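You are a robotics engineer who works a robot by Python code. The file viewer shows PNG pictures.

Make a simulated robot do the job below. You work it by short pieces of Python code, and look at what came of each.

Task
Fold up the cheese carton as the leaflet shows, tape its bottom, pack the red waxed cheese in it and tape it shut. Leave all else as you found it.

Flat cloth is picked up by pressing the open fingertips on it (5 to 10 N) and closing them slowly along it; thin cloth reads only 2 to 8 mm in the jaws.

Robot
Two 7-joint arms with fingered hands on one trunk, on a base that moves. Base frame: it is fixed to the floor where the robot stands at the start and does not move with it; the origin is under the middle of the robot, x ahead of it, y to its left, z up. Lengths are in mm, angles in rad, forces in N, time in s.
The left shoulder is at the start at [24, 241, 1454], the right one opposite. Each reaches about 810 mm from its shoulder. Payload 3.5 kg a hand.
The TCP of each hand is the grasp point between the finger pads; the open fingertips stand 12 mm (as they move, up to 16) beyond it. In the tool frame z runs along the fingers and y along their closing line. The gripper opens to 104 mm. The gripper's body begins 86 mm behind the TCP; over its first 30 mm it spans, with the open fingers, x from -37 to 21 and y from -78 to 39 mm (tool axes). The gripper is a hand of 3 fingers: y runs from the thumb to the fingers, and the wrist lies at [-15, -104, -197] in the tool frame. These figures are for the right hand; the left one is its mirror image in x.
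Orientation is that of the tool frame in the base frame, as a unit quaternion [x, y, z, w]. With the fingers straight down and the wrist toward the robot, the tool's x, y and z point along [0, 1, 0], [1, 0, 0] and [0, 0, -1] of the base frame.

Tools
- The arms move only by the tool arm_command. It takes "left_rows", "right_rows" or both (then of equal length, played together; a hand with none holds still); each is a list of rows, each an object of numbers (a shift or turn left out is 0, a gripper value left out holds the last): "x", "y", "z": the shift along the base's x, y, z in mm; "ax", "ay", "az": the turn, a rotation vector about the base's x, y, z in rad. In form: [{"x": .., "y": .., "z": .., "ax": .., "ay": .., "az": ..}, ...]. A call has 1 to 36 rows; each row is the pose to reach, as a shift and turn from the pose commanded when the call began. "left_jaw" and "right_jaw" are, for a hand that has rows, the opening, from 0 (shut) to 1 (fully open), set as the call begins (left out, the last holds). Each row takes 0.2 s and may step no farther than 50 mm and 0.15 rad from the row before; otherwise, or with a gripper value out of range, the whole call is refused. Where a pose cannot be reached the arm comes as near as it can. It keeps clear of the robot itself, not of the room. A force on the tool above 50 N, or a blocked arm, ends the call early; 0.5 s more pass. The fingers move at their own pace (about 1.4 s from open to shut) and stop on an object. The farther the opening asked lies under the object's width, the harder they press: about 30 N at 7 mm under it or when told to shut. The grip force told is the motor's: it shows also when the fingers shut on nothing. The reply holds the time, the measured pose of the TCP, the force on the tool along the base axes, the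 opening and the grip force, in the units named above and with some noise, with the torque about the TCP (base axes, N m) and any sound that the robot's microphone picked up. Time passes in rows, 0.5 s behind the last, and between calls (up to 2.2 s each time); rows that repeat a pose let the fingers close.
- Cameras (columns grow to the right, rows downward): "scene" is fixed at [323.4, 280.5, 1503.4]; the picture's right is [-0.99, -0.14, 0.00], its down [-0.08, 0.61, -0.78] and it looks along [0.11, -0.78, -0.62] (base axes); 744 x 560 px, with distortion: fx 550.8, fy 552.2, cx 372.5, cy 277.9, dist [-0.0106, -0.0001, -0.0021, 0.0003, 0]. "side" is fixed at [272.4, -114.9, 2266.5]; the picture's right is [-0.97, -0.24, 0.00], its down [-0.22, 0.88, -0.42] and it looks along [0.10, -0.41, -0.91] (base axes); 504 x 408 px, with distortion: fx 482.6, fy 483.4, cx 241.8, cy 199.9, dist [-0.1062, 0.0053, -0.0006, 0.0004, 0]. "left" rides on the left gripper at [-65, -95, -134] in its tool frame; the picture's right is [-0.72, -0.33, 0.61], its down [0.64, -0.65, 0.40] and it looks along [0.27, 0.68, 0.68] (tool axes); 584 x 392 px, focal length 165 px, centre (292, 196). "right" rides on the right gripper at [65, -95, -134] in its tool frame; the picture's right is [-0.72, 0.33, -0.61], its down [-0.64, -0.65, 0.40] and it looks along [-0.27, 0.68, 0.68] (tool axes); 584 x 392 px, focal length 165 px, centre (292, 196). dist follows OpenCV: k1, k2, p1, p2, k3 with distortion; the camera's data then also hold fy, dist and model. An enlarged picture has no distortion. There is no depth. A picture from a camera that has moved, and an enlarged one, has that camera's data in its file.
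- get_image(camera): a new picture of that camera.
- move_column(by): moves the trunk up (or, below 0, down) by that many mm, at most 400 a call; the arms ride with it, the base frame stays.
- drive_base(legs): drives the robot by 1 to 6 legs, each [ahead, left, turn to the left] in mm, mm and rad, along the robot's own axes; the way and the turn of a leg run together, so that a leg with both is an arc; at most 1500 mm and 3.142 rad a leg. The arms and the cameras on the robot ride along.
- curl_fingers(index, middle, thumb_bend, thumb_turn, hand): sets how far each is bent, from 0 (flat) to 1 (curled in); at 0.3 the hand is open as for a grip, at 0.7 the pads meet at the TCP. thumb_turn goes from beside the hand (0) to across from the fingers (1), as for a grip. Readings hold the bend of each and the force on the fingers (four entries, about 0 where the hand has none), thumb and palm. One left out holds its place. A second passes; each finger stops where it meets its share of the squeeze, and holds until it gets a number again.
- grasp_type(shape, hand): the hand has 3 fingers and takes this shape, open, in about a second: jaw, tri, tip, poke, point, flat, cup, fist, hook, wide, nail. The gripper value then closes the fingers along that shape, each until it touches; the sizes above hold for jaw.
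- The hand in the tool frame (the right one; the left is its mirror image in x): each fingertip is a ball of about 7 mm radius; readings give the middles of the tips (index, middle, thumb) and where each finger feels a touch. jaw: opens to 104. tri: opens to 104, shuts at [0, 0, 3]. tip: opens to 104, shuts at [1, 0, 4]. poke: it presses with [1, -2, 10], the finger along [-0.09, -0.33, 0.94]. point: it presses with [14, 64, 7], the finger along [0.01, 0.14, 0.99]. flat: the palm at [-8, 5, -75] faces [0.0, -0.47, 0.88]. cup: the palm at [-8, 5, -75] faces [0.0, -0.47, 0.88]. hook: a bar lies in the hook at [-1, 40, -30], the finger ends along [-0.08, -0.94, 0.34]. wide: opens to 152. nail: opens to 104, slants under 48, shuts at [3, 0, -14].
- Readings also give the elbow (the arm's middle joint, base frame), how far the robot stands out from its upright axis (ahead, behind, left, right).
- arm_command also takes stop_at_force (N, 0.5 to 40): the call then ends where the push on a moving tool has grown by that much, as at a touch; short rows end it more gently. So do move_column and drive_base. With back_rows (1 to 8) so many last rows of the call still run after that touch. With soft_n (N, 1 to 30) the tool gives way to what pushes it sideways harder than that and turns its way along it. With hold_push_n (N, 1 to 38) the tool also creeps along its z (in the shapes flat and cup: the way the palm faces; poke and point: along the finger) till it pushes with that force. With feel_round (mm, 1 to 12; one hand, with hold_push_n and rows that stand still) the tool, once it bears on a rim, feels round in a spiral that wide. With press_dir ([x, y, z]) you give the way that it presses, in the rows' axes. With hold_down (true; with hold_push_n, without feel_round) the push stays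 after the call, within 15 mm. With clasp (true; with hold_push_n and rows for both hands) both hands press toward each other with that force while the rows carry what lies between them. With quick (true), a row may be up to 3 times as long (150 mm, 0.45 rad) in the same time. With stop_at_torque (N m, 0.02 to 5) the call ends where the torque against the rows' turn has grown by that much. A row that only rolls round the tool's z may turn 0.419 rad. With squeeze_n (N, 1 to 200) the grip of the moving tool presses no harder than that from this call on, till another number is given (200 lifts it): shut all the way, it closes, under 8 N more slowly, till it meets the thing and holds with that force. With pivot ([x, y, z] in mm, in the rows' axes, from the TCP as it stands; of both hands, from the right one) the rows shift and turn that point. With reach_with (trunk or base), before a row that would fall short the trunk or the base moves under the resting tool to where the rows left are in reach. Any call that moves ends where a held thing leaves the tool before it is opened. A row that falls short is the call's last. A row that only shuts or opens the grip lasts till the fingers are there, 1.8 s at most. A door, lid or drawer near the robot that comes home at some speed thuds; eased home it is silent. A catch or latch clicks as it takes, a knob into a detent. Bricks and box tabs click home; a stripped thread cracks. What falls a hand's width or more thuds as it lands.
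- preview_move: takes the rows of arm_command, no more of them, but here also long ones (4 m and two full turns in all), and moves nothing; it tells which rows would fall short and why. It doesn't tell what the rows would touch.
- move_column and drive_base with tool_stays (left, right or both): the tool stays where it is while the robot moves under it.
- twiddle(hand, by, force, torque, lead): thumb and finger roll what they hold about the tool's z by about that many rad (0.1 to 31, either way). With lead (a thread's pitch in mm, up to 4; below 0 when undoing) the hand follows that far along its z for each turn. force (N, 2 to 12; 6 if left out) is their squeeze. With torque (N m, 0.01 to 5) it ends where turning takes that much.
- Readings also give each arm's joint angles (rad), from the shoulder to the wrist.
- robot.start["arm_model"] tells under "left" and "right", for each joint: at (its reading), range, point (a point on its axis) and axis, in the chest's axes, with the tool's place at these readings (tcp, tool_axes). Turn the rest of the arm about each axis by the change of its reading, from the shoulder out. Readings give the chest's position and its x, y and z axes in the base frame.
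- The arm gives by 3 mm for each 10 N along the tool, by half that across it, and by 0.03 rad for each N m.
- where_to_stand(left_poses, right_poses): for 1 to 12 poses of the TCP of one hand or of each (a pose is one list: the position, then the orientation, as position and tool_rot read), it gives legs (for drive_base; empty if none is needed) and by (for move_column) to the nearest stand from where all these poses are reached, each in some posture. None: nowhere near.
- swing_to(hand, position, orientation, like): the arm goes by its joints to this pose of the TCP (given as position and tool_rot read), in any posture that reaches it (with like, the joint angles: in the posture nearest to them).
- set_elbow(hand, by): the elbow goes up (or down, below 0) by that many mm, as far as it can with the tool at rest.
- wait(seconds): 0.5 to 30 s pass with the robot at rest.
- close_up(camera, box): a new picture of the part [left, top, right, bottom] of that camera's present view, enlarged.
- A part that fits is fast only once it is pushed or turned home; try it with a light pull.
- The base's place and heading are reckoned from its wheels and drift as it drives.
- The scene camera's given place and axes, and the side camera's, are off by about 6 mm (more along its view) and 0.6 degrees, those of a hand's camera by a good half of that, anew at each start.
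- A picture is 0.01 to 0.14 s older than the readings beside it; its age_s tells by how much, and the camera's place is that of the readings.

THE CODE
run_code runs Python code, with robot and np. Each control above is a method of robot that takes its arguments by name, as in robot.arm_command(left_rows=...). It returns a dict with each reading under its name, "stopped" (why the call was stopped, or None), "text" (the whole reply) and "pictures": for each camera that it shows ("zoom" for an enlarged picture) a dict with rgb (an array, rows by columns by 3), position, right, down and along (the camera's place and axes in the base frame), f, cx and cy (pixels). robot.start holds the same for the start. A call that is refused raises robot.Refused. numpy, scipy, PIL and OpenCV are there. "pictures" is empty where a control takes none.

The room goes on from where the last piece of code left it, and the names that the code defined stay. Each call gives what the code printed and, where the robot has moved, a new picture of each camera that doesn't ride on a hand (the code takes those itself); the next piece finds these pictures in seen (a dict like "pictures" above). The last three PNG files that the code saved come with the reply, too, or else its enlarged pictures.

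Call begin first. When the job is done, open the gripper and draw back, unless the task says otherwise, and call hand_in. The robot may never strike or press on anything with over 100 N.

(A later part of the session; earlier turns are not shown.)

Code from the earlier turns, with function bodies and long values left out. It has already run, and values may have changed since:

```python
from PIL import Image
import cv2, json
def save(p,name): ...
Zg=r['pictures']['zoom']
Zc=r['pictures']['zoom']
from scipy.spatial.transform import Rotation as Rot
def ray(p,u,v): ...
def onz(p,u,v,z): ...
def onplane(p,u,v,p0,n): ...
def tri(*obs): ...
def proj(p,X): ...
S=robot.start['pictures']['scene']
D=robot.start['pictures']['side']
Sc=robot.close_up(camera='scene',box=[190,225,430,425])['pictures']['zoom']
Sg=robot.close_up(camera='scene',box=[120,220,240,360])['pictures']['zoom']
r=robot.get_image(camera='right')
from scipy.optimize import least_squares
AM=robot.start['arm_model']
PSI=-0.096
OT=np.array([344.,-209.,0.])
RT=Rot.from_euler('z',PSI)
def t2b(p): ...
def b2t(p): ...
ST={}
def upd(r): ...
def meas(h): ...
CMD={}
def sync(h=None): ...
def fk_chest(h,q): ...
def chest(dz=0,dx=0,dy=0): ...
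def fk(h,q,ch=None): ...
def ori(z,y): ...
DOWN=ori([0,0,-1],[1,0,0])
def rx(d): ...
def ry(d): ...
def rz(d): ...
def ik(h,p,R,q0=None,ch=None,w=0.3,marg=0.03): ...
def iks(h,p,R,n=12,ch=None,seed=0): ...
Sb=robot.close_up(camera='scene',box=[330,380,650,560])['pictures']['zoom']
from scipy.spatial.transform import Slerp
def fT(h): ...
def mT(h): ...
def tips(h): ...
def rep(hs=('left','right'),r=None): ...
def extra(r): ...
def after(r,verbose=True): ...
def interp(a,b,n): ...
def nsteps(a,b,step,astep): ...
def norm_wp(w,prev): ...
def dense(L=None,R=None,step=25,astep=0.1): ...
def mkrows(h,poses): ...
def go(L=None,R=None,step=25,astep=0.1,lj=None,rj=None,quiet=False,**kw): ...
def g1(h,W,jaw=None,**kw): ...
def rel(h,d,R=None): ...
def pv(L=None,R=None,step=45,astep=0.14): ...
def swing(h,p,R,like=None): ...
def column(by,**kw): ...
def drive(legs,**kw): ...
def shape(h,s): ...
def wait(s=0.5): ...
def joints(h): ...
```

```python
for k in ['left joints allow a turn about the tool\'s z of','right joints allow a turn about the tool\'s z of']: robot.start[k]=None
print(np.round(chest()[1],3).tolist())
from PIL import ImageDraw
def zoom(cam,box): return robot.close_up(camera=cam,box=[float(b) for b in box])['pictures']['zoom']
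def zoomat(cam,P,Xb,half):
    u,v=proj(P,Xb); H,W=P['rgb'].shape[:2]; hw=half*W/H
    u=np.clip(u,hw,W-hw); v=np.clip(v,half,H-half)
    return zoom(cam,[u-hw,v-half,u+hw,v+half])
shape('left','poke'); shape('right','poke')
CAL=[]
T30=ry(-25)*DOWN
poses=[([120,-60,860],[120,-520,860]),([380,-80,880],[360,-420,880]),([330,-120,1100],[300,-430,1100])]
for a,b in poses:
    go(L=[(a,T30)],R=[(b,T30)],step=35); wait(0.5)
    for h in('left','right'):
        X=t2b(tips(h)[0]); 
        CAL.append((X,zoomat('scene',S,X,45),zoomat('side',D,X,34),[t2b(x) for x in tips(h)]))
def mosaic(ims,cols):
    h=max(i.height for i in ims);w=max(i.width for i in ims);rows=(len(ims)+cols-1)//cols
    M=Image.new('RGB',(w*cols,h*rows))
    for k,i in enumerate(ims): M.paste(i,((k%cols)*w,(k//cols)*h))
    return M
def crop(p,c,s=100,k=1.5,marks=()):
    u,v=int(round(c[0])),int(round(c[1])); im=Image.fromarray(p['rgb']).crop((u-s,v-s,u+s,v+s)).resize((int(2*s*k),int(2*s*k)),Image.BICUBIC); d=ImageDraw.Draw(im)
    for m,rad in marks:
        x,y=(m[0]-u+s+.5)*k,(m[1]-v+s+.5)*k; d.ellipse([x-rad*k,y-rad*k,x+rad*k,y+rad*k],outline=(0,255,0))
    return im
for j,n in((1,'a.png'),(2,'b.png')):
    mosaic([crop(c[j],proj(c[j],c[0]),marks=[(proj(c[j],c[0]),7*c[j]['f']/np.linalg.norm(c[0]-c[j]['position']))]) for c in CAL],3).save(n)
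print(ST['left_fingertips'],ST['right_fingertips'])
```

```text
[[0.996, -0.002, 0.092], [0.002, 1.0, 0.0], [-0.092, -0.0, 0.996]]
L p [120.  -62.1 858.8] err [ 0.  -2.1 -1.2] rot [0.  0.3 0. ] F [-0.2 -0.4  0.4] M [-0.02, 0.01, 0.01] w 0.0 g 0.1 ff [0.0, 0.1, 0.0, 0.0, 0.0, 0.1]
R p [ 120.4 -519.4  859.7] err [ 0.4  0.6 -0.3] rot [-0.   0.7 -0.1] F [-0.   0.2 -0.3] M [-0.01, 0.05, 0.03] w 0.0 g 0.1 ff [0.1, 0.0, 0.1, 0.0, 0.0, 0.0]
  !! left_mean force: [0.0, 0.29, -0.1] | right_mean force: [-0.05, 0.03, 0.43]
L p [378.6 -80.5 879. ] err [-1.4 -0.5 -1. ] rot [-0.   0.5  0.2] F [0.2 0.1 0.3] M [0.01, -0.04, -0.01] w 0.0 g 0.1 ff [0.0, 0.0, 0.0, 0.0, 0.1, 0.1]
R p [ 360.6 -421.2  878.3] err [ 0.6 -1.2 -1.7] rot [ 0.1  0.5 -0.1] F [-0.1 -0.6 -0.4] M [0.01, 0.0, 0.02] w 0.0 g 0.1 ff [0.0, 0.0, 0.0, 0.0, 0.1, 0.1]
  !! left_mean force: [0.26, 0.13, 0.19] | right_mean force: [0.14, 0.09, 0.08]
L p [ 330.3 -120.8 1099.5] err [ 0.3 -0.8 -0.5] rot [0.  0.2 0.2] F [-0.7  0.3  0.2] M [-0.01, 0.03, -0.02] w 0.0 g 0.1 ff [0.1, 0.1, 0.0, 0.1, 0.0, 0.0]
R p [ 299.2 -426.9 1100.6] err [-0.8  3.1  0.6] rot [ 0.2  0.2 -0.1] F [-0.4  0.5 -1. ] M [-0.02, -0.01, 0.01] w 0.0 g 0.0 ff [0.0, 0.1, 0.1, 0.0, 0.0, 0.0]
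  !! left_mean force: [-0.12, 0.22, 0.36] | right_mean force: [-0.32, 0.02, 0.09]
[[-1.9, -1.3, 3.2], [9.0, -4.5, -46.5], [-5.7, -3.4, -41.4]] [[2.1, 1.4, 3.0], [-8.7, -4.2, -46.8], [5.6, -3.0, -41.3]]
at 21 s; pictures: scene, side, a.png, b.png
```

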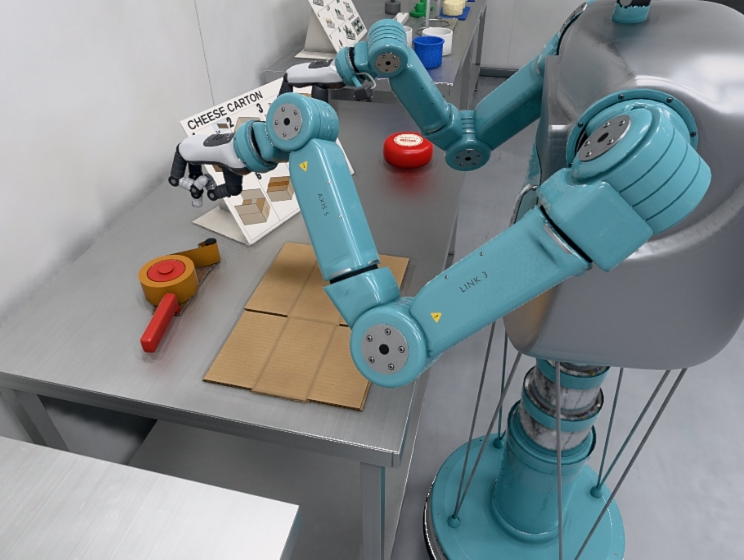

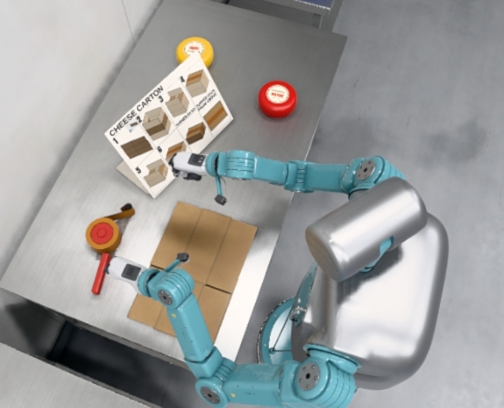

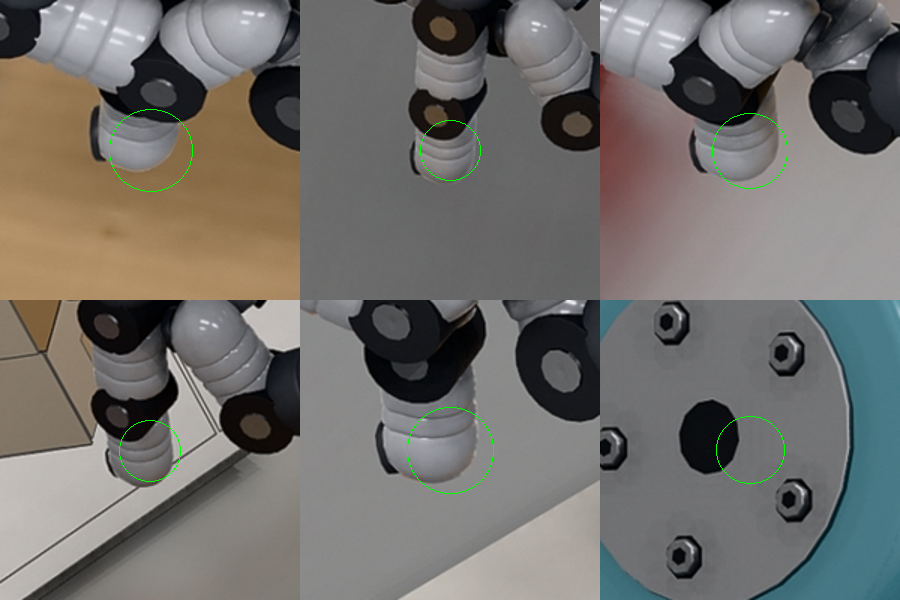

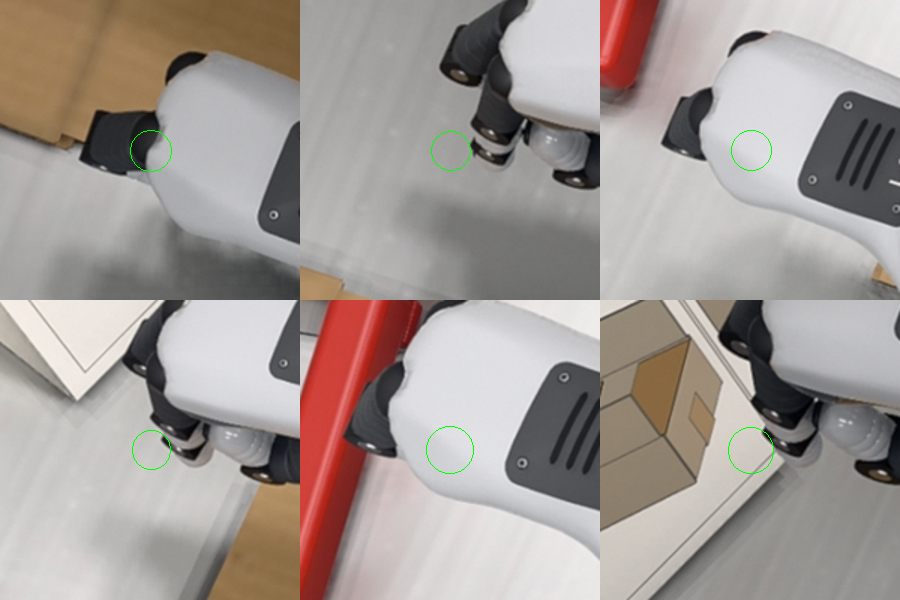

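```python
for k in ['left_mean force','right_mean force']: robot.start[k]=None
go(L=[([200,-25,900],T30),([200,-25,800],T30)],R=[([200,-540,900],T30),([200,-540,800],T30)],step=35)
TZ=[]
for h in('left','right'):
    g1(h,[rel(h,[0,0,-30])],step=2,stop_at_force=3)
    wait(0.5); print(h,tips(h)[0],fT(h)); TZ.append(tips(h)[0][2]-7)
    X=t2b(tips(h)[0]); CAL.append((X,zoomat('scene',S,X,45),zoomat('side',D,X,34),None))
    g1(h,[rel(h,[0,0,60])])
print(TZ)
mosaic([crop(c[j],proj(c[j],c[0]),marks=[(proj(c[j],c[0]),7*c[j]['f']/np.linalg.norm(c[0]-c[j]['position']))]) for j in(1,2) for c in CAL[-2:]],2).save('a.png')
```

```text
L p [198.4 -27.  798.1] err [-1.6 -2.  -1.9] rot [0.  0.2 0.2] F [-0.   0.1 -0.4] M [-0.0, 0.01, -0.01] w 0.0 g 0.1 ff [0.0, 0.0, 0.0, 0.1, 0.0, 0.1]
R p [ 200.9 -538.5  797.7] err [ 0.9  1.5 -2.3] rot [ 0.2  0.2 -0.1] F [ 0.4 -0.3 -0.1] M [0.02, 0.01, -0.01] w 0.0 g 0.1 ff [0.1, 0.1, 0.0, 0.0, 0.0, 0.0]
  !! left_touch: [[-2.6, -0.9, 10.0], -, -] | stopped in row 8 (left hand): the force on the tool changed by as much as was asked; the commanded pose now lies on the row's line, as far along as the tool got
  STOPPED stopped in row 8 (left hand): the force on the tool changed by as much as was asked; the commanded pose now lies on the row's line, as far along as the tool got
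L p [199.5 -26.2 788.5] err [0. 0. 0.] rot [0. 0. 0.] F [-0.1 -0.   1.7] M [-0.0, 0.02, 0.01] w 0.0 g 0.2 ff [1.3, 0.1, 0.1, 0.0, 0.1, 0.1]
  !! left_touch: [[-2.6, -2.8, 8.9], -, -]
left [202.3 -28.6 786. ] [-0.7 -0.4  1. ]
L p [199.8 -24.5 848.7] err [0.2 1.7 0.2] rot [0. 0. 0.] F [-0.2 -0.8  0.1] M [-0.02, 0.04, 0.0] w 0.0 g 0.0 ff [0.0, 0.1, 0.1, 0.1, 0.0, 0.1]
  !! right_touch: [[2.5, -2.8, 8.8], -, -] | stopped in row 7 (right hand): the force on the tool changed by as much as was asked; the commanded pose now lies on the row's line, as far along as the tool got
  STOPPED stopped in row 7 (right hand): the force on the tool changed by as much as was asked; the commanded pose now lies on the row's line, as far along as the tool got
R p [ 200.8 -539.7  788.8] err [0. 0. 0.] rot [0. 0. 0.] F [-0.8  0.2  0.9] M [-0.0, 0.02, 0.01] w 0.0 g 0.1 ff [0.8, 0.0, 0.0, 0.0, 0.0, 0.0]
  !! right_touch: [[1.7, -1.6, 8.3], -, -]
right [ 202.6 -537.5  786.2] [0.1 1.1 0.6]
R p [ 200.3 -539.1  847.6] err [-0.5  0.7 -1.2] rot [-0.   0.2 -0. ] F [-0.2 -0.6  0. ] M [0.01, 0.0, 0.02] w 0.0 g 0.1 ff [0.0, 0.1, 0.0, 0.1, 0.1, 0.0]
[np.float64(779.0354578438079), np.float64(779.2329421959598)]
at 31 s; pictures: scene, side, a.png
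```

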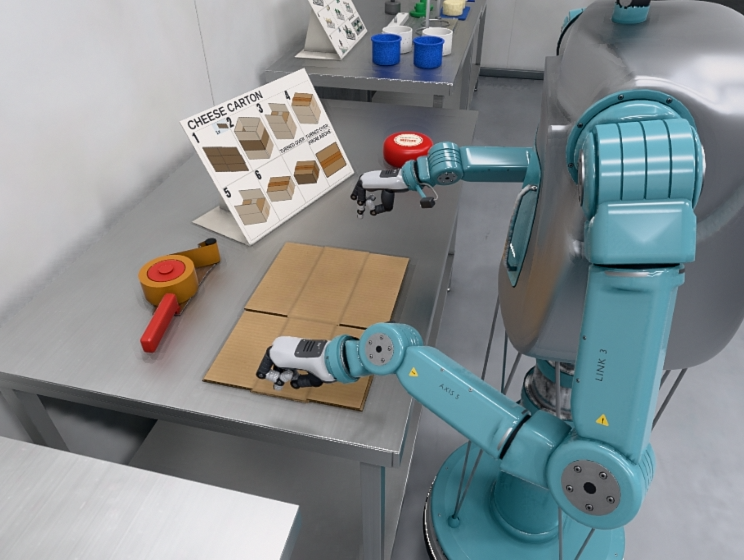

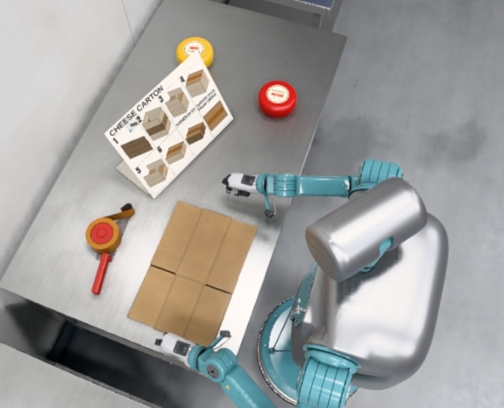

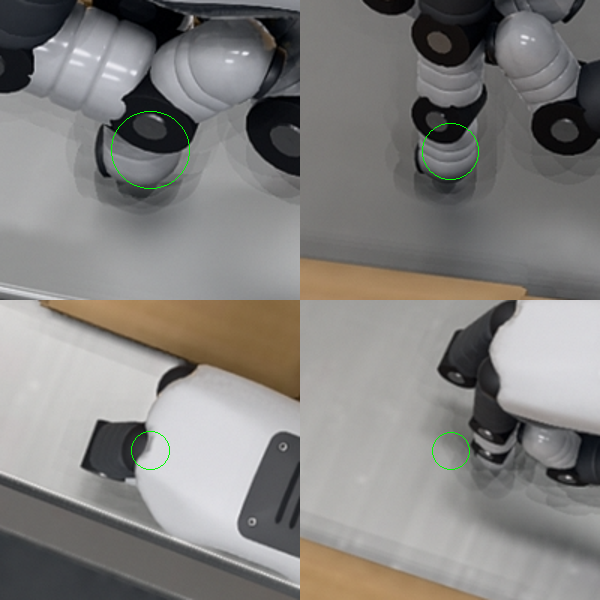

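```python
for k in ['left_touch','right_touch']: robot.start[k]=None
TAB=779.3
def fixp(p,c):
    q=dict(p); R=Rot.from_rotvec(c[3:]/1000.); q['position']=np.array(p['position'])+c[:3]
    for k in('right','down','along'): q[k]=R.apply(p[k])
    return q
so={0:(-13,-19),1:(-5,2),2:(-9,-7),3:(-7,6),4:(-15,-9),6:(-9,-9),7:(-3,0)}
do={1:(45,1),3:(43,-3),5:(50,-6),7:(43,3)}
FO=[(0,CAL[i][1],CAL[i][0],proj(CAL[i][1],CAL[i][0])+np.array(o)/1.5) for i,o in so.items()]+[(1,CAL[i][2],CAL[i][0],proj(CAL[i][2],CAL[i][0])+np.array(o)/1.5) for i,o in do.items()]
PAIRS=[(n,Sc,a,Zc,b,None) for n,a,b in [('c far right',(305,48),(215,26)),('near left',(521,523),(294,378)),('far left',(67,438),(91,302)),('slot far',(188,237),(148,177)),('slot far in',(312,258),(209,199)),('slot near in',(452,280),(278,224)),('slot near',(586,299),(343,244)),('mid far left',(205,468),(154,329)),('mid near left',(366,498),(226,356)),('mid far right',(414,61),(273,43)),('mid near right',(540,76),(343,66))]]
PAIRS+=[(n,Sg,a,Zg,b,None) for n,a,b in [('roller top',(497,85),(323,41)),('hub',(316,196),(224,137)),('handle end',(238,487),(200,358)),('handle top',(335,298),(239,214)),('plate corner',(373,382),(263,246)),('plate corner2',(261,379),(202,237)),('blade',(445,97),(294,49))]]
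PAIRS+=[('tc',S,(399,455),D,(228,379),TAB),('tc far',S,(477,111),D,(347,36),TAB),('cheese',S,(408,139),D,(278,94),None),('lf1',S,(249,245),D,(153,198),TAB),('lf2',S,(355,172),D,(234,120),TAB),('lf3',S,(181,121),D,(104,134),None),('lf4',S,(304,68),D,(196,52),None)]
def resid(x):
    c=[x[:6],x[6:]]; r=list(x[:3]/6)+list(x[3:6]/10)+list(x[6:9]/6)+list(x[9:]/10)
    for i,p,X,uv in FO:
        q=fixp(p,c[i]); r+=list((proj(q,X)-uv)*np.linalg.norm(X-q['position'])/q['f']/1.0)
    for n,p1,a,p2,b,z in PAIRS:
        q1,q2=fixp(p1,c[0]),fixp(p2,c[1]); X,_=tri((q1,*a),(q2,*b)); s=2.5 if p1 is S else 1.2
        for q,uv in((q1,a),(q2,b)): r+=list((proj(q,X)-uv)*np.linalg.norm(X-q['position'])/q['f']/s)
        if z: r.append((X[2]-z)/5)
        if n in('near left','far left','plate corner','plate corner2'): r.append((X[2]-TAB-2)/2.5)
    return np.array(r)
s=least_squares(resid,np.zeros(12),diff_step=None,x_scale=1.); COR={'scene':s.x[:6],'side':s.x[6:]}; print(s.x,np.sqrt(np.mean(s.fun**2)))
def toT(p,cam=None):
    q=fixp(p,COR[cam]) if cam in COR else dict(p)
    q['position']=b2t(q['position'])
    for k in('right','down','along'): q[k]=RT.inv().apply(q[k])
    return q
for n,p1,a,p2,b,z in PAIRS: print(n,*tri((toT(p1,'scene'),*a),(toT(p2,'side'),*b)))
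ST_S=toT(S,'scene'); ST_D=toT(D,'side')
```

```text
[-5.2  3.8 -4.6 -4.7 -4.   1.   1.6  4.5  0.9 -1.2 -5.1 10. ] 0.3976938648879279
c far right [ 360.  -472.6  792.4] [0.5, 0.5]
near left [ 77.6 -61.  780.9] [0.6, 0.6]
far left [360.5 -59.9 780.9] [0.3, 0.3]
slot far [ 356.9 -235.6  793.5] [0.3, 0.3]
slot far in [ 267.3 -235.7  792.5] [0.2, 0.2]
slot near in [ 168.  -234.9  794. ] [0.1, 0.1]
slot near [  78.  -239.3  792.1] [0.1, 0.1]
mid far left [269.  -56.2 782.3] [0.2, 0.2]
mid near left [168.8 -56.5 782.6] [0.1, 0.1]
mid far right [ 271.1 -476.7  791.2] [0.9, 0.9]
mid near right [ 166.  -475.8  793.9] [0.4, 0.4]
roller top [ 495.6 -384.2  832.6] [0.5, 0.5]
hub [ 536.7 -271.   834.6] [0.3, 0.3]
handle end [472.7 -90.2 820.6] [0.7, 0.7]
handle top [ 497.7 -214.8  821.5] [0.3, 0.3]
plate corner [ 481.1 -203.8  780.6] [0.1, 0.1]
plate corner2 [ 535.2 -193.1  780.9] [0.1, 0.1]
blade [ 517.4 -368.4  832. ] [0.0, 0.0]
tc [  3.4   4.  777.1] [0.4, 0.4]
tc far [    7.  -1400.    776.6] [0.9, 0.9]
cheese [ 172.  -969.8  843.7] [1.2, 1.2]
lf1 [ 448.2 -458.9  780. ] [1.2, 1.2]
lf2 [ 296.4 -843.8  789.3] [0.4, 0.4]
lf3 [ 583.2 -505.6 1044.2] [1.6, 1.6]
lf4 [ 441.4 -892.1 1045.9] [0.7, 0.7]
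at 31 s; pictures: none, as the robot has not moved
```

```python
def pic(cam): return toT(robot.get_image(camera=cam)['pictures'][cam],cam)
def look(cam,X,size,name=None,P=None):
    P=P or (ST_S if cam=='scene' else ST_D if cam=='side' else pic(cam))
    u,v=proj(P,X); H,W=P['rgb'].shape[:2]; d=(np.array(X)-P['position'])@P['along']
    half=min(size/2*P['f']/d,H/2); hw=half*W/H
    u=np.clip(u,hw,W-hw); v=np.clip(v,half,H-half)
    z=toT(zoom(cam,[u-hw,v-half,u+hw,v+half]),cam)
    if name: save(z,name)
    return z
go(L=[([380,-150,930],T30)],R=[([400,-400,900],T30)],step=35); wait(.5)
G1=look('right',[505,-365,810],130,'a.png')
G2=look('left',[505,-280,810],260,'b.png')
G3=look('scene',[505,-375,810],130,'c.png')
```

```text
L p [ 379.5 -150.1  930.3] err [-0.5 -0.1  0.3] rot [-0.   0.3  0.2] F [ 0.3 -0.7  0.4] M [0.0, -0.05, -0.01] w 0.0 g 0.0 ff [0.0, 0.0, 0.0, 0.0, 0.0, 0.0]
R p [ 399.4 -399.   901.6] err [-0.6  1.   1.6] rot [ 0.1  0.3 -0.1] F [ 0.7 -0.3  0.3] M [0.02, -0.01, 0.01] w 0.0 g 0.0 ff [0.0, 0.1, 0.0, 0.0, 0.0, 0.1]
at 34 s; pictures: scene, side, a.png, b.png, c.png
```

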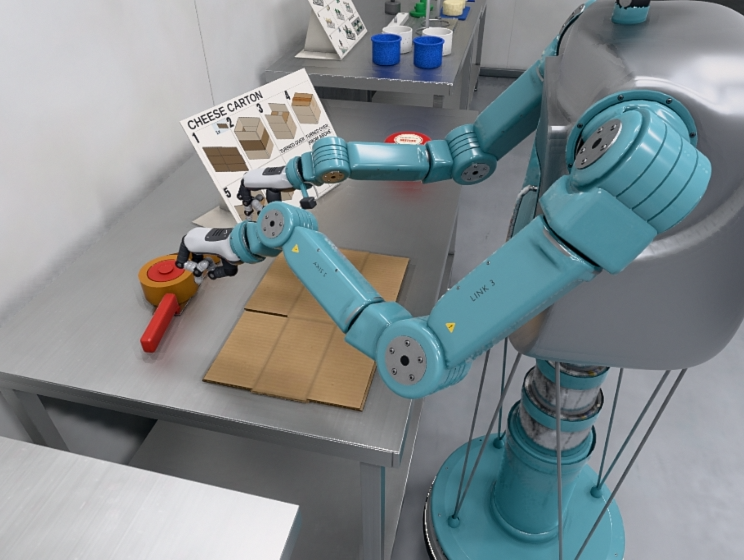

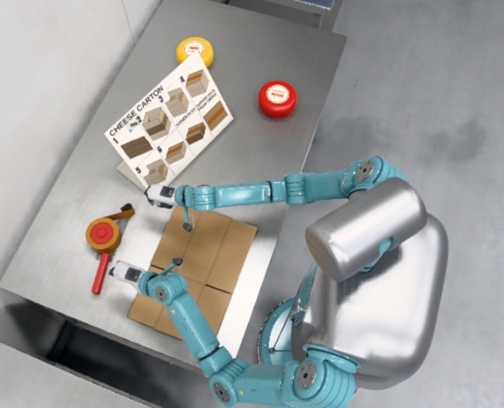

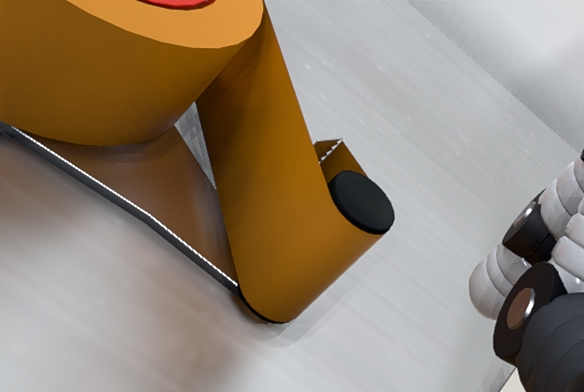

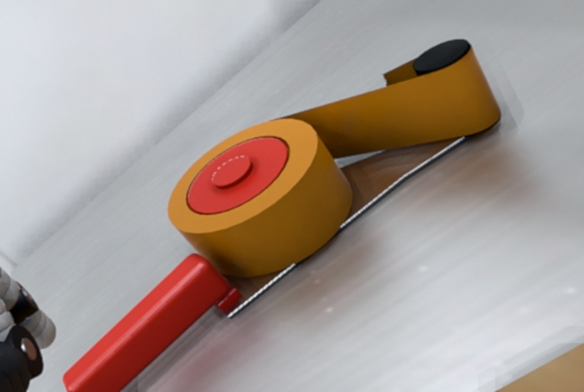

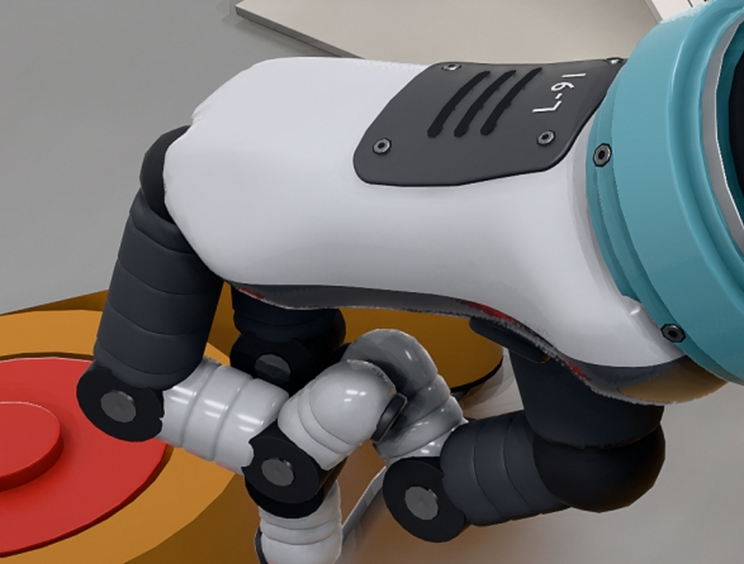

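```python
go(L=[([200,-20,1000],T30)],R=[([200,-560,950],T30)],step=35)
# tool x along the view ray of the scene camera
Pc=np.array([230,20,1060.]); v=Pc-ST_S['position']; v/=np.linalg.norm(v)
yv=np.array([1,0,0.3]); yv-=v*(yv@v); yv/=np.linalg.norm(yv); xv=-v; zv=np.cross(xv,yv)
Rv=ori(zv,yv); print(zv,yv); pv(L=[(Pc,Rv)])
```

```text
L p [200.7 -21.  998.7] err [ 0.7 -1.  -1.3] rot [-0.1  0.1  0.1] F [-1.2  0.1 -0.7] M [0.03, 0.01, -0.02] w 0.0 g 0.1 ff [0.0, 0.0, 0.0, 0.0, 0.0, 0.1]
R p [ 200.1 -561.2  949.9] err [ 0.1 -1.2 -0.1] rot [ 0.2 -0.1 -0. ] F [-0.1  0.4 -0.7] M [-0.0, 0.02, -0.04] w 0.0 g 0.1 ff [0.0, 0.0, 0.0, 0.1, 0.0, 0.1]
[ 0.2  0.7 -0.6] [0.9 0.2 0.4]
PV 7 every row is in reach
left fingertips at the last pose, as now bent (base frame): [[577.0, -210.0, 1057.0], [556.0, -238.0, 1094.0], [563.0, -244.0, 1081.0]]
at 36 s; pictures: scene, side
```

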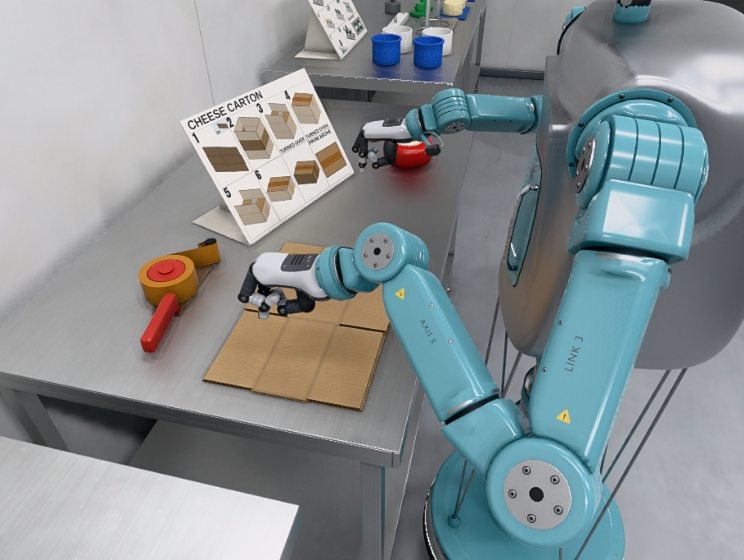

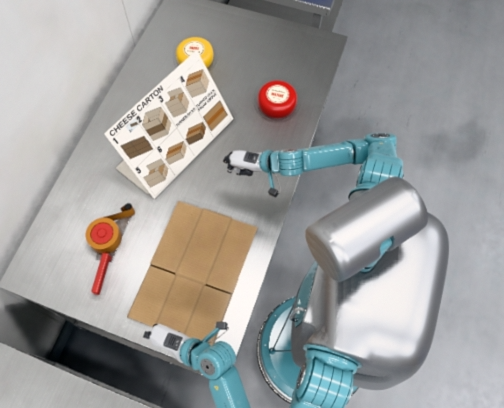

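```python
go(L=[(Pc,Rv)],step=35)
def handshot(label):
    p,R=meas('left'); z=look('scene',p+R.apply([0,0,-65]),230)
    # rectify to tool y,z plane
    k=1.5; Y=np.arange(-130,130,1/k); Z=np.arange(-190,30,1/k)
    src=np.float32([proj(z,p+R.apply([0,y,zz])) for y,zz in[(-130,-190),(130,-190),(130,30),(-130,30)]]); dst=np.float32([[0,0],[260*k,0],[260*k,220*k],[0,220*k]])
    im=Image.fromarray(cv2.warpPerspective(z['rgb'],cv2.getPerspectiveTransform(src,dst),(int(260*k),int(220*k)))); d=ImageDraw.Draw(im)
    for y in range(-100,101,50): d.line([((y+130)*k,0),((y+130)*k,220*k)],fill=(0,255,0) if y==0 else (90,160,90)); d.text(((y+130)*k+2,2),str(y),fill=(255,0,0))
    for zz in range(-150,1,50): d.line([(0,(zz+190)*k),(260*k,(zz+190)*k)],fill=(0,255,0) if zz==0 else (90,160,90)); d.text((2,(zz+190)*k+2),str(zz),fill=(255,0,0))
    d.text((300,310),label,fill=(255,0,0)); print(label,ST['left_bend'],ST['left_fingertips']); return im
ims=[]
for sname in['flat','cup','hook','point','wide','jaw']:
    shape('left',sname); wait(.5); ims.append(handshot(sname))
mosaic(ims,3).save('a.png'); ims=[]
for j in(0.3,0.0):
    go(L=[None],lj=j,quiet=True); wait(1); ims.append(handshot('jaw %.1f'%j))
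for b in(0.15,0.5,0.85):
    after(robot.curl_fingers(index=b,middle=b,thumb_bend=b if b<0.6 else 0.3,thumb_turn=1,hand='left')); wait(.5); ims.append(handshot('curl %.2f'%b))
shape('left','fist'); wait(.5); ims.append(handshot('fist'))
mosaic(ims,3).save('b.png'); shape('left','jaw')
```

```text
L p [ 229.8   20.9 1059.8] err [-0.2  0.9 -0.2] rot [-0.3  0.  -0.1] F [ 0.1 -0.8 -0.7] M [0.01, -0.03, 0.01] w 0.0 g 0.1 ff [0.0, 0.0, 0.1, 0.0, 0.1, 0.0]
flat [0.0, 0.0, 0.7, 0.0] [[-10.4, 95.5, -22.3], [10.2, 105.3, -18.9], [-40.1, 57.0, -47.2]]
cup [0.0, 0.0, 0.8, 0.25] [[-19.4, 99.0, -27.9], [10.4, 109.0, -24.3], [-52.6, 39.8, -34.6]]
hook [0.6, 0.52, 0.76, 0.13] [[-7.9, 33.6, -16.9], [10.0, 36.4, -10.1], [-49.1, 47.7, -41.8]]
point [0.29, 1.0, 0.99, 0.87] [[-12.8, 62.6, -0.2], [10.0, -6.1, -57.4], [-18.2, 30.8, -26.7]]
wide [0.14, 0.16, 0.0, 1.0] [[-5.6, 82.6, -14.2], [10.5, 83.2, -13.3], [-2.0, -82.9, -13.6]]
jaw [0.31, 0.3, 0.34, 0.97] [[-6.4, 59.1, 2.7], [11.2, 58.7, 4.2], [-1.3, -60.5, 0.8]]
jaw 0.3 [0.58, 0.58, 0.59, 1.0] [[-5.7, 21.5, 4.1], [10.7, 22.8, 4.0], [0.4, -23.8, 3.1]]
jaw 0.0 [0.71, 0.72, 0.7, 1.0] [[-6.1, 5.3, 3.7], [10.4, 0.5, 2.5], [0.7, 2.3, 1.5]]
curl 0.15 [0.21, 0.16, 0.12, 0.96] [[-8.7, 69.9, -3.2], [11.4, 83.1, -2.4], [-1.0, -71.2, -2.2]]
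curl 0.50 [0.5, 0.5, 0.5, 1.0] [[-6.3, 33.3, 4.2], [11.6, 32.5, 4.5], [-0.2, -34.3, 3.4]]
curl 0.85 [0.84, 0.85, 0.33, 0.98] [[-4.0, -16.2, -25.1], [9.8, -13.7, -27.2], [-0.5, -59.7, 1.8]]
fist [1.0, 1.0, 0.86, 0.85] [[-6.0, -4.5, -57.9], [10.1, -6.6, -57.9], [-18.7, 18.2, -20.2]]
at 62 s; pictures: scene, side, a.png, b.png
```

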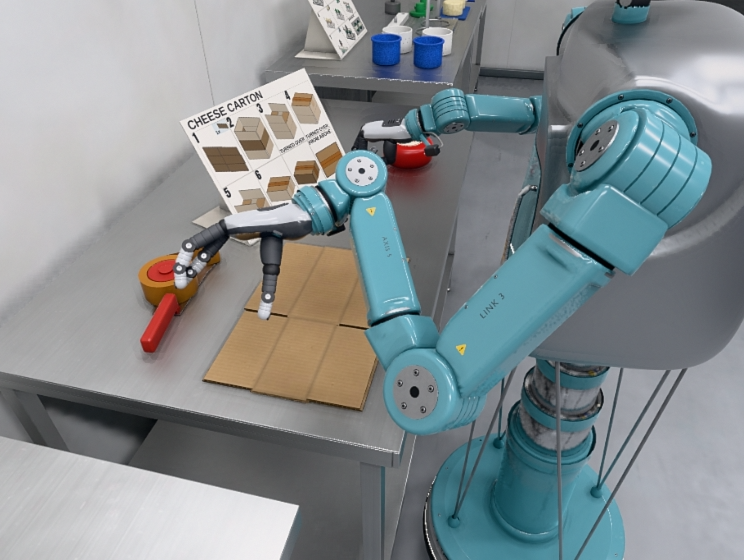

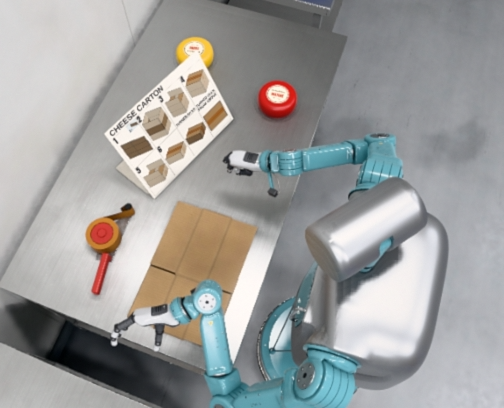

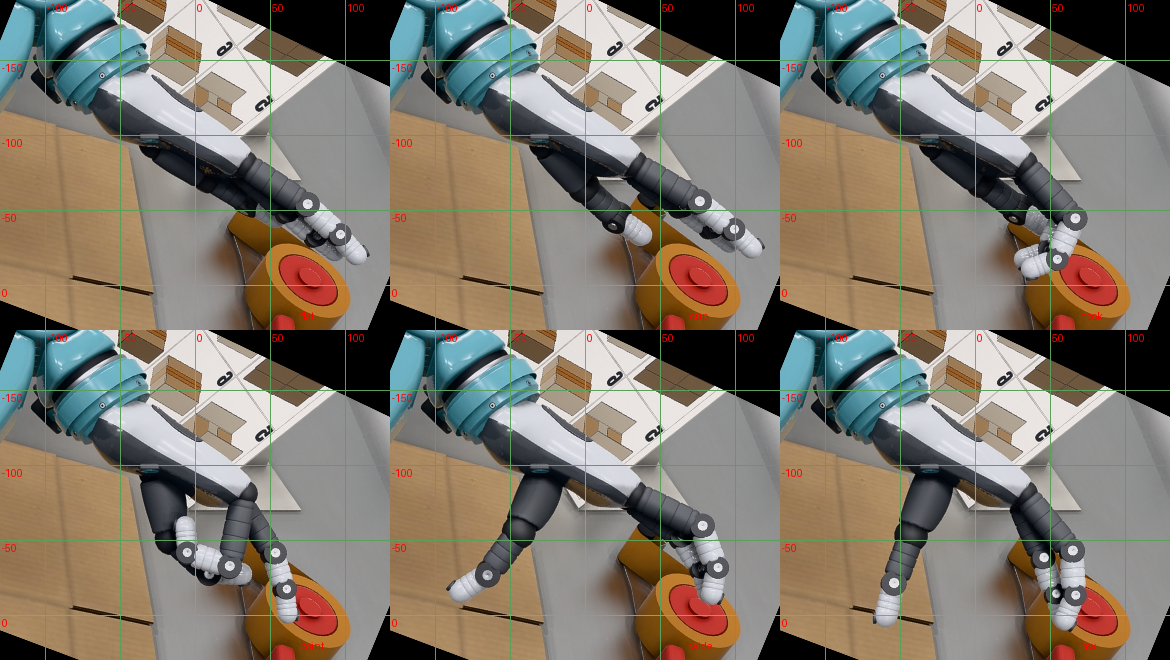

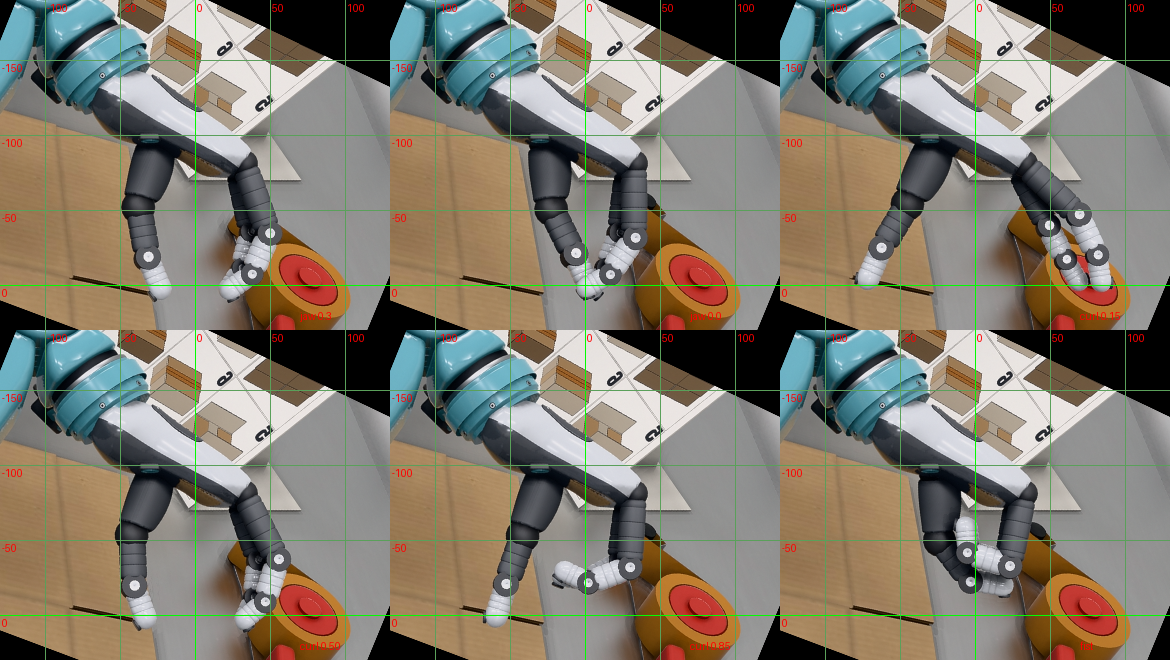

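```python
shape('right','jaw')
RL=rz(4.9)*DOWN; RR=rz(-4.9)*DOWN
go(L=[([218,-38,900],RL),([218,-38,830],RL)],R=[([218,-496,900],RR),([218,-496,830],RR)],lj=0.55,rj=0.55,step=35)
go(L=[[218,-38,794]],R=[[218,-496,794]],step=8); wait(.5)
print(tips('left'),tips('right')); joints('left'); joints('right')
look('right',[180,-470,790],150,'a.png'); look('left',[180,-65,790],150,'b.png'); look('scene',[218,-60,790],150,'c.png')
```

```text
L p [216.5 -36.2 828. ] err [-1.5  1.8 -2. ] rot [-0.   0.2  0.1] F [-1.   0.7 -0.4] M [-0.01, -0.01, 0.0] w 56.8 g 0.1 ff [0.0, 0.0, 0.0, 0.1, 0.0, 0.0]
R p [ 218.2 -496.4  830.5] err [ 0.2 -0.4  0.5] rot [ 0.  -0.2  0. ] F [-0.8  0.6  0. ] M [-0.02, -0.02, -0.02] w 57.3 g 0.0 ff [0.0, 0.0, 0.1, 0.0, 0.1, 0.0]
L p [218.5 -37.5 793.7] err [ 0.5  0.5 -0.3] rot [0.  0.  0.1] F [-0.1 -0.3 -0.1] M [0.04, 0.0, 0.01] w 56.8 g 0.0 ff [0.1, 0.0, 0.0, 0.0, 0.1, 0.0]
R p [ 218.7 -496.1  793.5] err [ 0.7 -0.1 -0.5] rot [ 0.  -0.2  0. ] F [-0.5  0.1 -0.3] M [0.01, -0.01, 0.03] w 57.3 g 0.1 ff [0.0, 0.1, 0.1, 0.1, 0.0, 0.1]
[[254.2 -40.1 789. ]
 [253.7 -23.5 789.5]
 [182.9 -40.9 791.5]] [[ 255.1 -492.6  788.4]
 [ 253.5 -509.7  789.6]
 [ 183.1 -493.1  790.3]]
left [0.17, 0.21, -0.23, 1.76, 0.0, -1.18, 0.37] margin [1.32, 0.61, 2.34, 0.76, 2.86, 0.83, 2.63] elbow [-158.6   34.   960.1]
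right [0.29, 0.53, -0.56, 1.76, 0.13, -1.14, 0.74] margin [1.44, 0.93, 2.01, 0.75, 2.73, 0.87, 2.26] elbow [-125.2 -644.1  997.3]
at 69 s; pictures: scene, side, a.png, b.png, c.png
```

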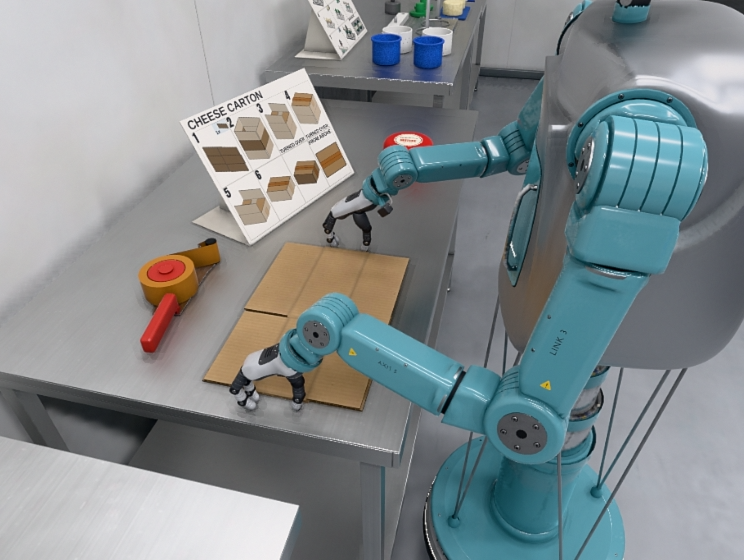

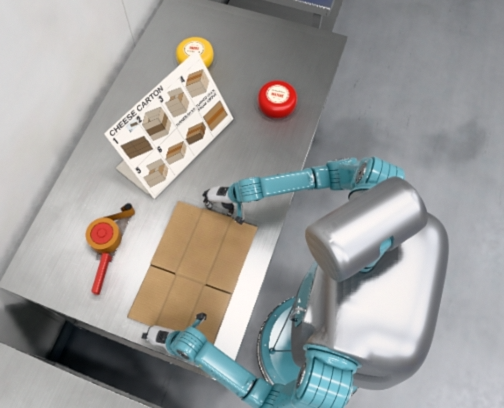

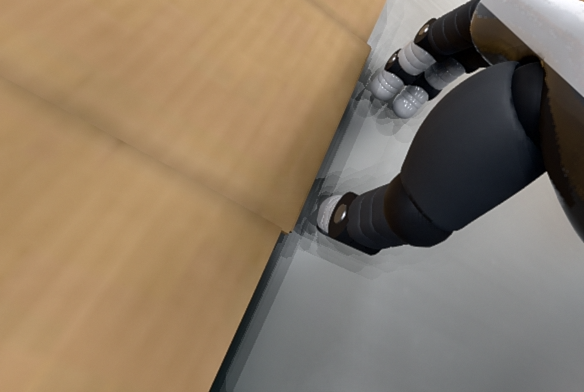

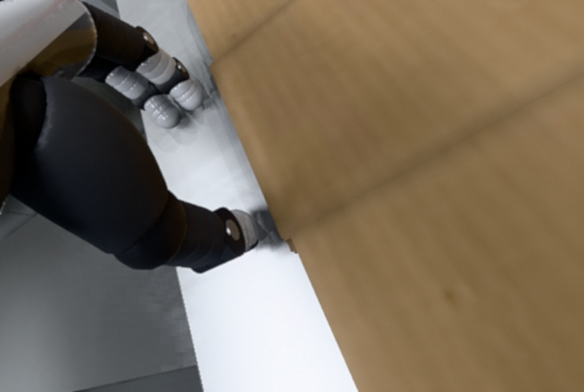

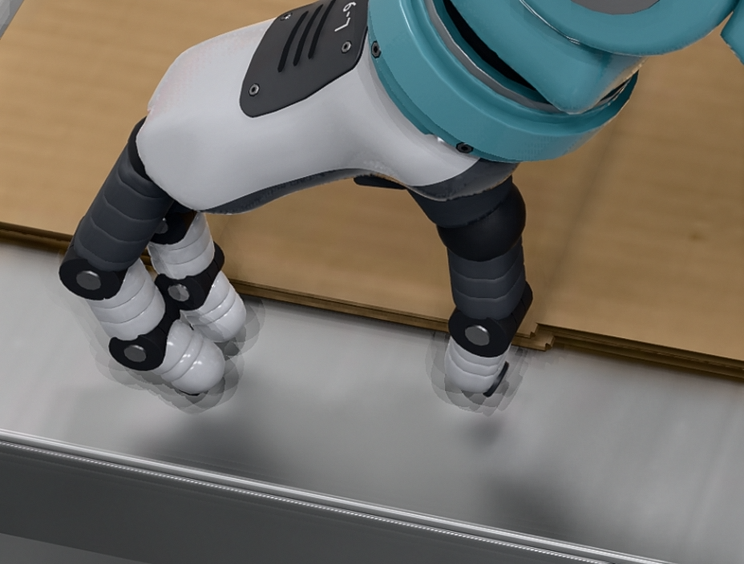

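```python
RL=ry(-1.8)*rz(4.9)*DOWN; RR=ry(-1.3)*rz(-4.9)*DOWN
go(L=[([218,-45,791],RL)],R=[([218,-490,792.5],RR)],step=3); wait(.5); print(tips('left'),tips('right'))
go(R=[rel('right',[0,12,0])],step=1,stop_at_force=3); wait(1); rep(); print(tips('left'),tips('right')); print(ST.get('left_touch'),ST.get('right_touch'))
```

```text
L p [218.2 -43.8 793.2] err [0.2 1.2 2.2] rot [-0.1  0.1 -0. ] F [0.6 1.1 4.5] M [0.01, 0.21, -0.08] w 56.8 g 0.0 ff [0.1, 0.1, 0.1, 0.0, 5.0, 0.1]
R p [ 217.4 -489.5  792.3] err [-0.6  0.5 -0.2] rot [-0.2  0.2 -0.1] F [-0.2 -0.6  1.2] M [0.01, 0.07, 0.02] w 57.7 g 0.0 ff [0.1, 0.0, 0.1, 0.1, 1.3, 0.0]
[[253.9 -46.9 789.5]
 [253.5 -30.3 789.9]
 [181.4 -46.1 788.8]] [[ 253.9 -486.1  788.1]
 [ 252.3 -503.2  789.3]
 [ 181.9 -486.4  788.8]]
  !! stopped in row 11 (right hand): the force on the tool changed by as much as was asked; the commanded pose now lies on the row's line, as far along as the tool got
  STOPPED stopped in row 11 (right hand): the force on the tool changed by as much as was asked; the commanded pose now lies on the row's line, as far along as the tool got
R p [ 218.5 -483.2  793.3] err [0. 0. 0.] rot [0. 0. 0.] F [-0.5 -2.4  0.5] M [-0.02, 0.02, 0.03] w 56.9 g 0.0 ff [0.7, 0.0, 0.0, 0.0, 1.3, 0.1]
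L p [218.  -44.2 793.4] err [0.  0.8 2.4] rot [-0.1  0.1 -0. ] F [0.6 1.3 0.1] M [0.02, 0.02, -0.06] w 57.2 g 0.1 ff [0.1, 0.1, 0.1, 0.0, 1.7, 0.0]
R p [ 218.5 -483.2  793.4] err [0.  0.  0.1] rot [0. 0. 0.] F [ 0.1 -2.5  1. ] M [0.03, -0.01, 0.03] w 58.5 g 0.0 ff [0.6, 0.0, 0.1, 0.1, 1.6, 0.0]
[[253.9 -47.  790. ]
 [253.5 -30.4 790.4]
 [181.1 -46.6 789. ]] [[ 254.3 -479.7  789. ]
 [ 253.5 -496.8  790.5]
 [ 181.9 -479.6  789.5]]
[None, None, [-5.2, -38.0, 6.1]] [[13.5, 35.4, 2.3], None, [7.0, -37.8, 0.9]]
at 74 s; pictures: scene, side
```

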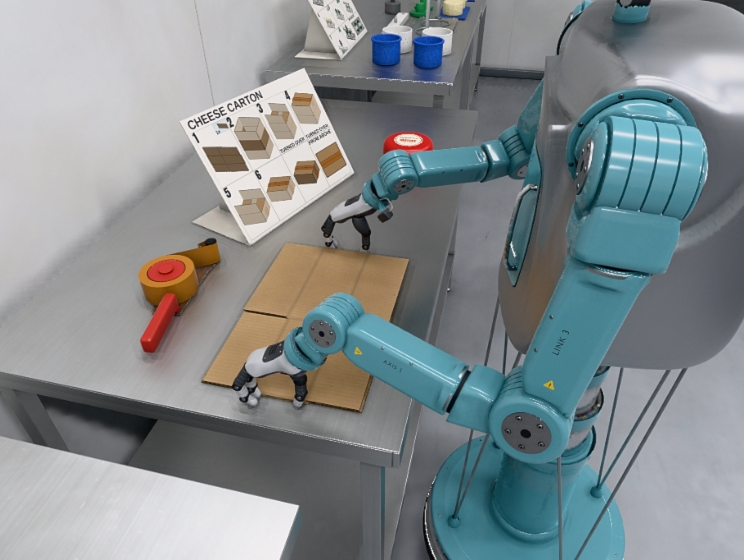

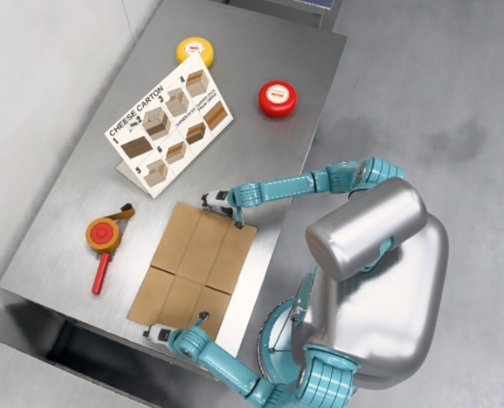

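```python
go(R=[rel('right',[0,1.5,0]),rel('right',[0,4,25])],step=3); wait(1); rep(); print(ST.get('left_touch'),ST.get('right_touch'))
look('scene',[218,-260,820],330,'a.png')
```

```text
R p [ 217.5 -479.2  816.8] err [-1.   0.  -1.5] rot [ 0.   0.  -0.1] F [-0.6 -3.1 -1.3] M [-0.01, -0.0, -0.01] w 53.8 g 0.3 ff [1.3, 0.0, 0.1, 0.0, 1.4, 0.1]
L p [218.2 -43.6 793.7] err [0.2 1.4 2.7] rot [-0.1  0.1 -0. ] F [-0.1  3.9  1.7] M [0.04, 0.04, -0.1] w 58.2 g 0.1 ff [0.6, 0.0, 0.0, 0.0, 3.1, 0.0]
R p [ 217.6 -479.1  816.9] err [-0.9  0.  -1.4] rot [ 0.   0.  -0.1] F [ 1.1 -2.7 -0.6] M [0.0, 0.0, 0.0] w 53.8 g 1.0 ff [1.4, 0.1, 0.1, 0.0, 1.6, 0.0]
[[-10.9, 35.2, 7.7], None, [-5.9, -37.8, 5.7]] [[12.3, 33.8, 4.2], None, [5.4, -35.2, 1.7]]
at 78 s; pictures: scene, side, a.png
```

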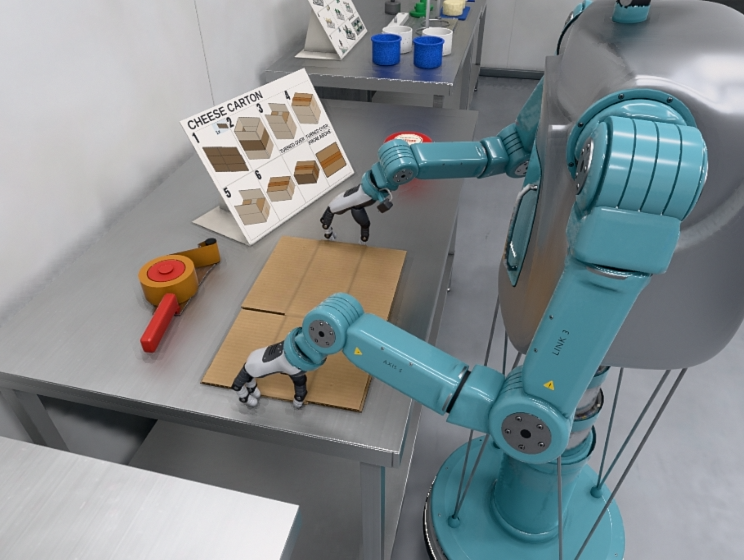

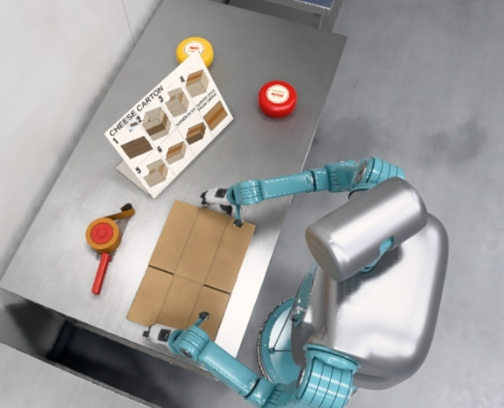

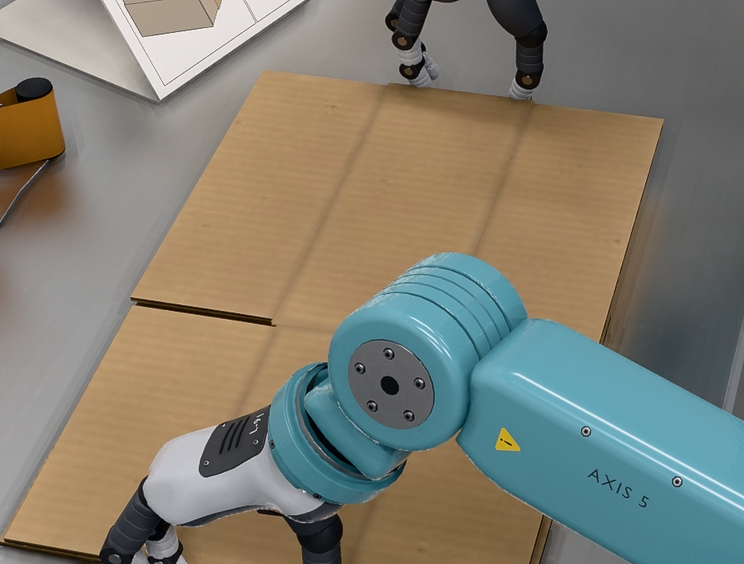

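```python
def mf(h): return RT.inv().apply(ST[h+'_mean force'])
for i in range(5):
    go(R=[rel('right',[0,2,3])],step=2,quiet=True); wait(.8)
    print(meas('right')[0],mf('right'),mf('left'),ST.get('right_touch'),ST.get('left_touch'),ST['right_fingertips'][2])
    if abs(mf('right')[1])>14: break
look('scene',[218,-260,820],330,'a.png'); look('right',[100,-280,810],250,'b.png')
```

```text
[ 218.1 -478.1  819. ] [ 0.3 -3.4 -0.2] [0.4 2.6 1.2] [[12.3, 34.5, 4.1], None, [4.7, -34.6, 1.6]] [[-9.8, 32.2, 7.4], None, [-4.7, -32.9, 5.3]] [-1.8, -34.3, 3.8]
[ 218.1 -475.8  823. ] [-0.2 -4.5 -0.6] [0.2 3.6 1.4] [[10.7, 34.5, 4.5], None, [5.5, -35.2, 1.9]] [[-9.6, 32.9, 8.0], None, [-5.3, -35.3, 6.0]] [-1.8, -34.3, 3.8]
[ 219.3 -474.7  827.5] [-0.3 -5.6 -0.2] [0.3 4.7 1.7] [[10.9, 34.6, 4.3], None, [4.2, -34.9, 2.5]] [[-9.0, 33.6, 8.0], None, [-3.9, -35.7, 6.0]] [-1.8, -34.3, 3.8]
[ 220.2 -472.5  828.3] [-0.1 -6.9  0.5] [0.3 6.1 1.6] [[10.4, 33.4, 3.6], None, [3.1, -35.5, 2.1]] [[-9.0, 33.6, 7.2], None, [-3.7, -36.0, 5.2]] [-3.6, -33.4, 3.4]
[ 219.8 -471.   831.5] [-0.2 -7.3 -0.1] [0.3 6.6 1.8] [[9.9, 34.6, 3.9], None, [2.9, -35.4, 2.3]] [[-8.9, 33.7, 8.4], None, [-2.4, -35.6, 6.0]] [-3.6, -33.4, 3.4]
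at 85 s; pictures: scene, side, a.png, b.png
```

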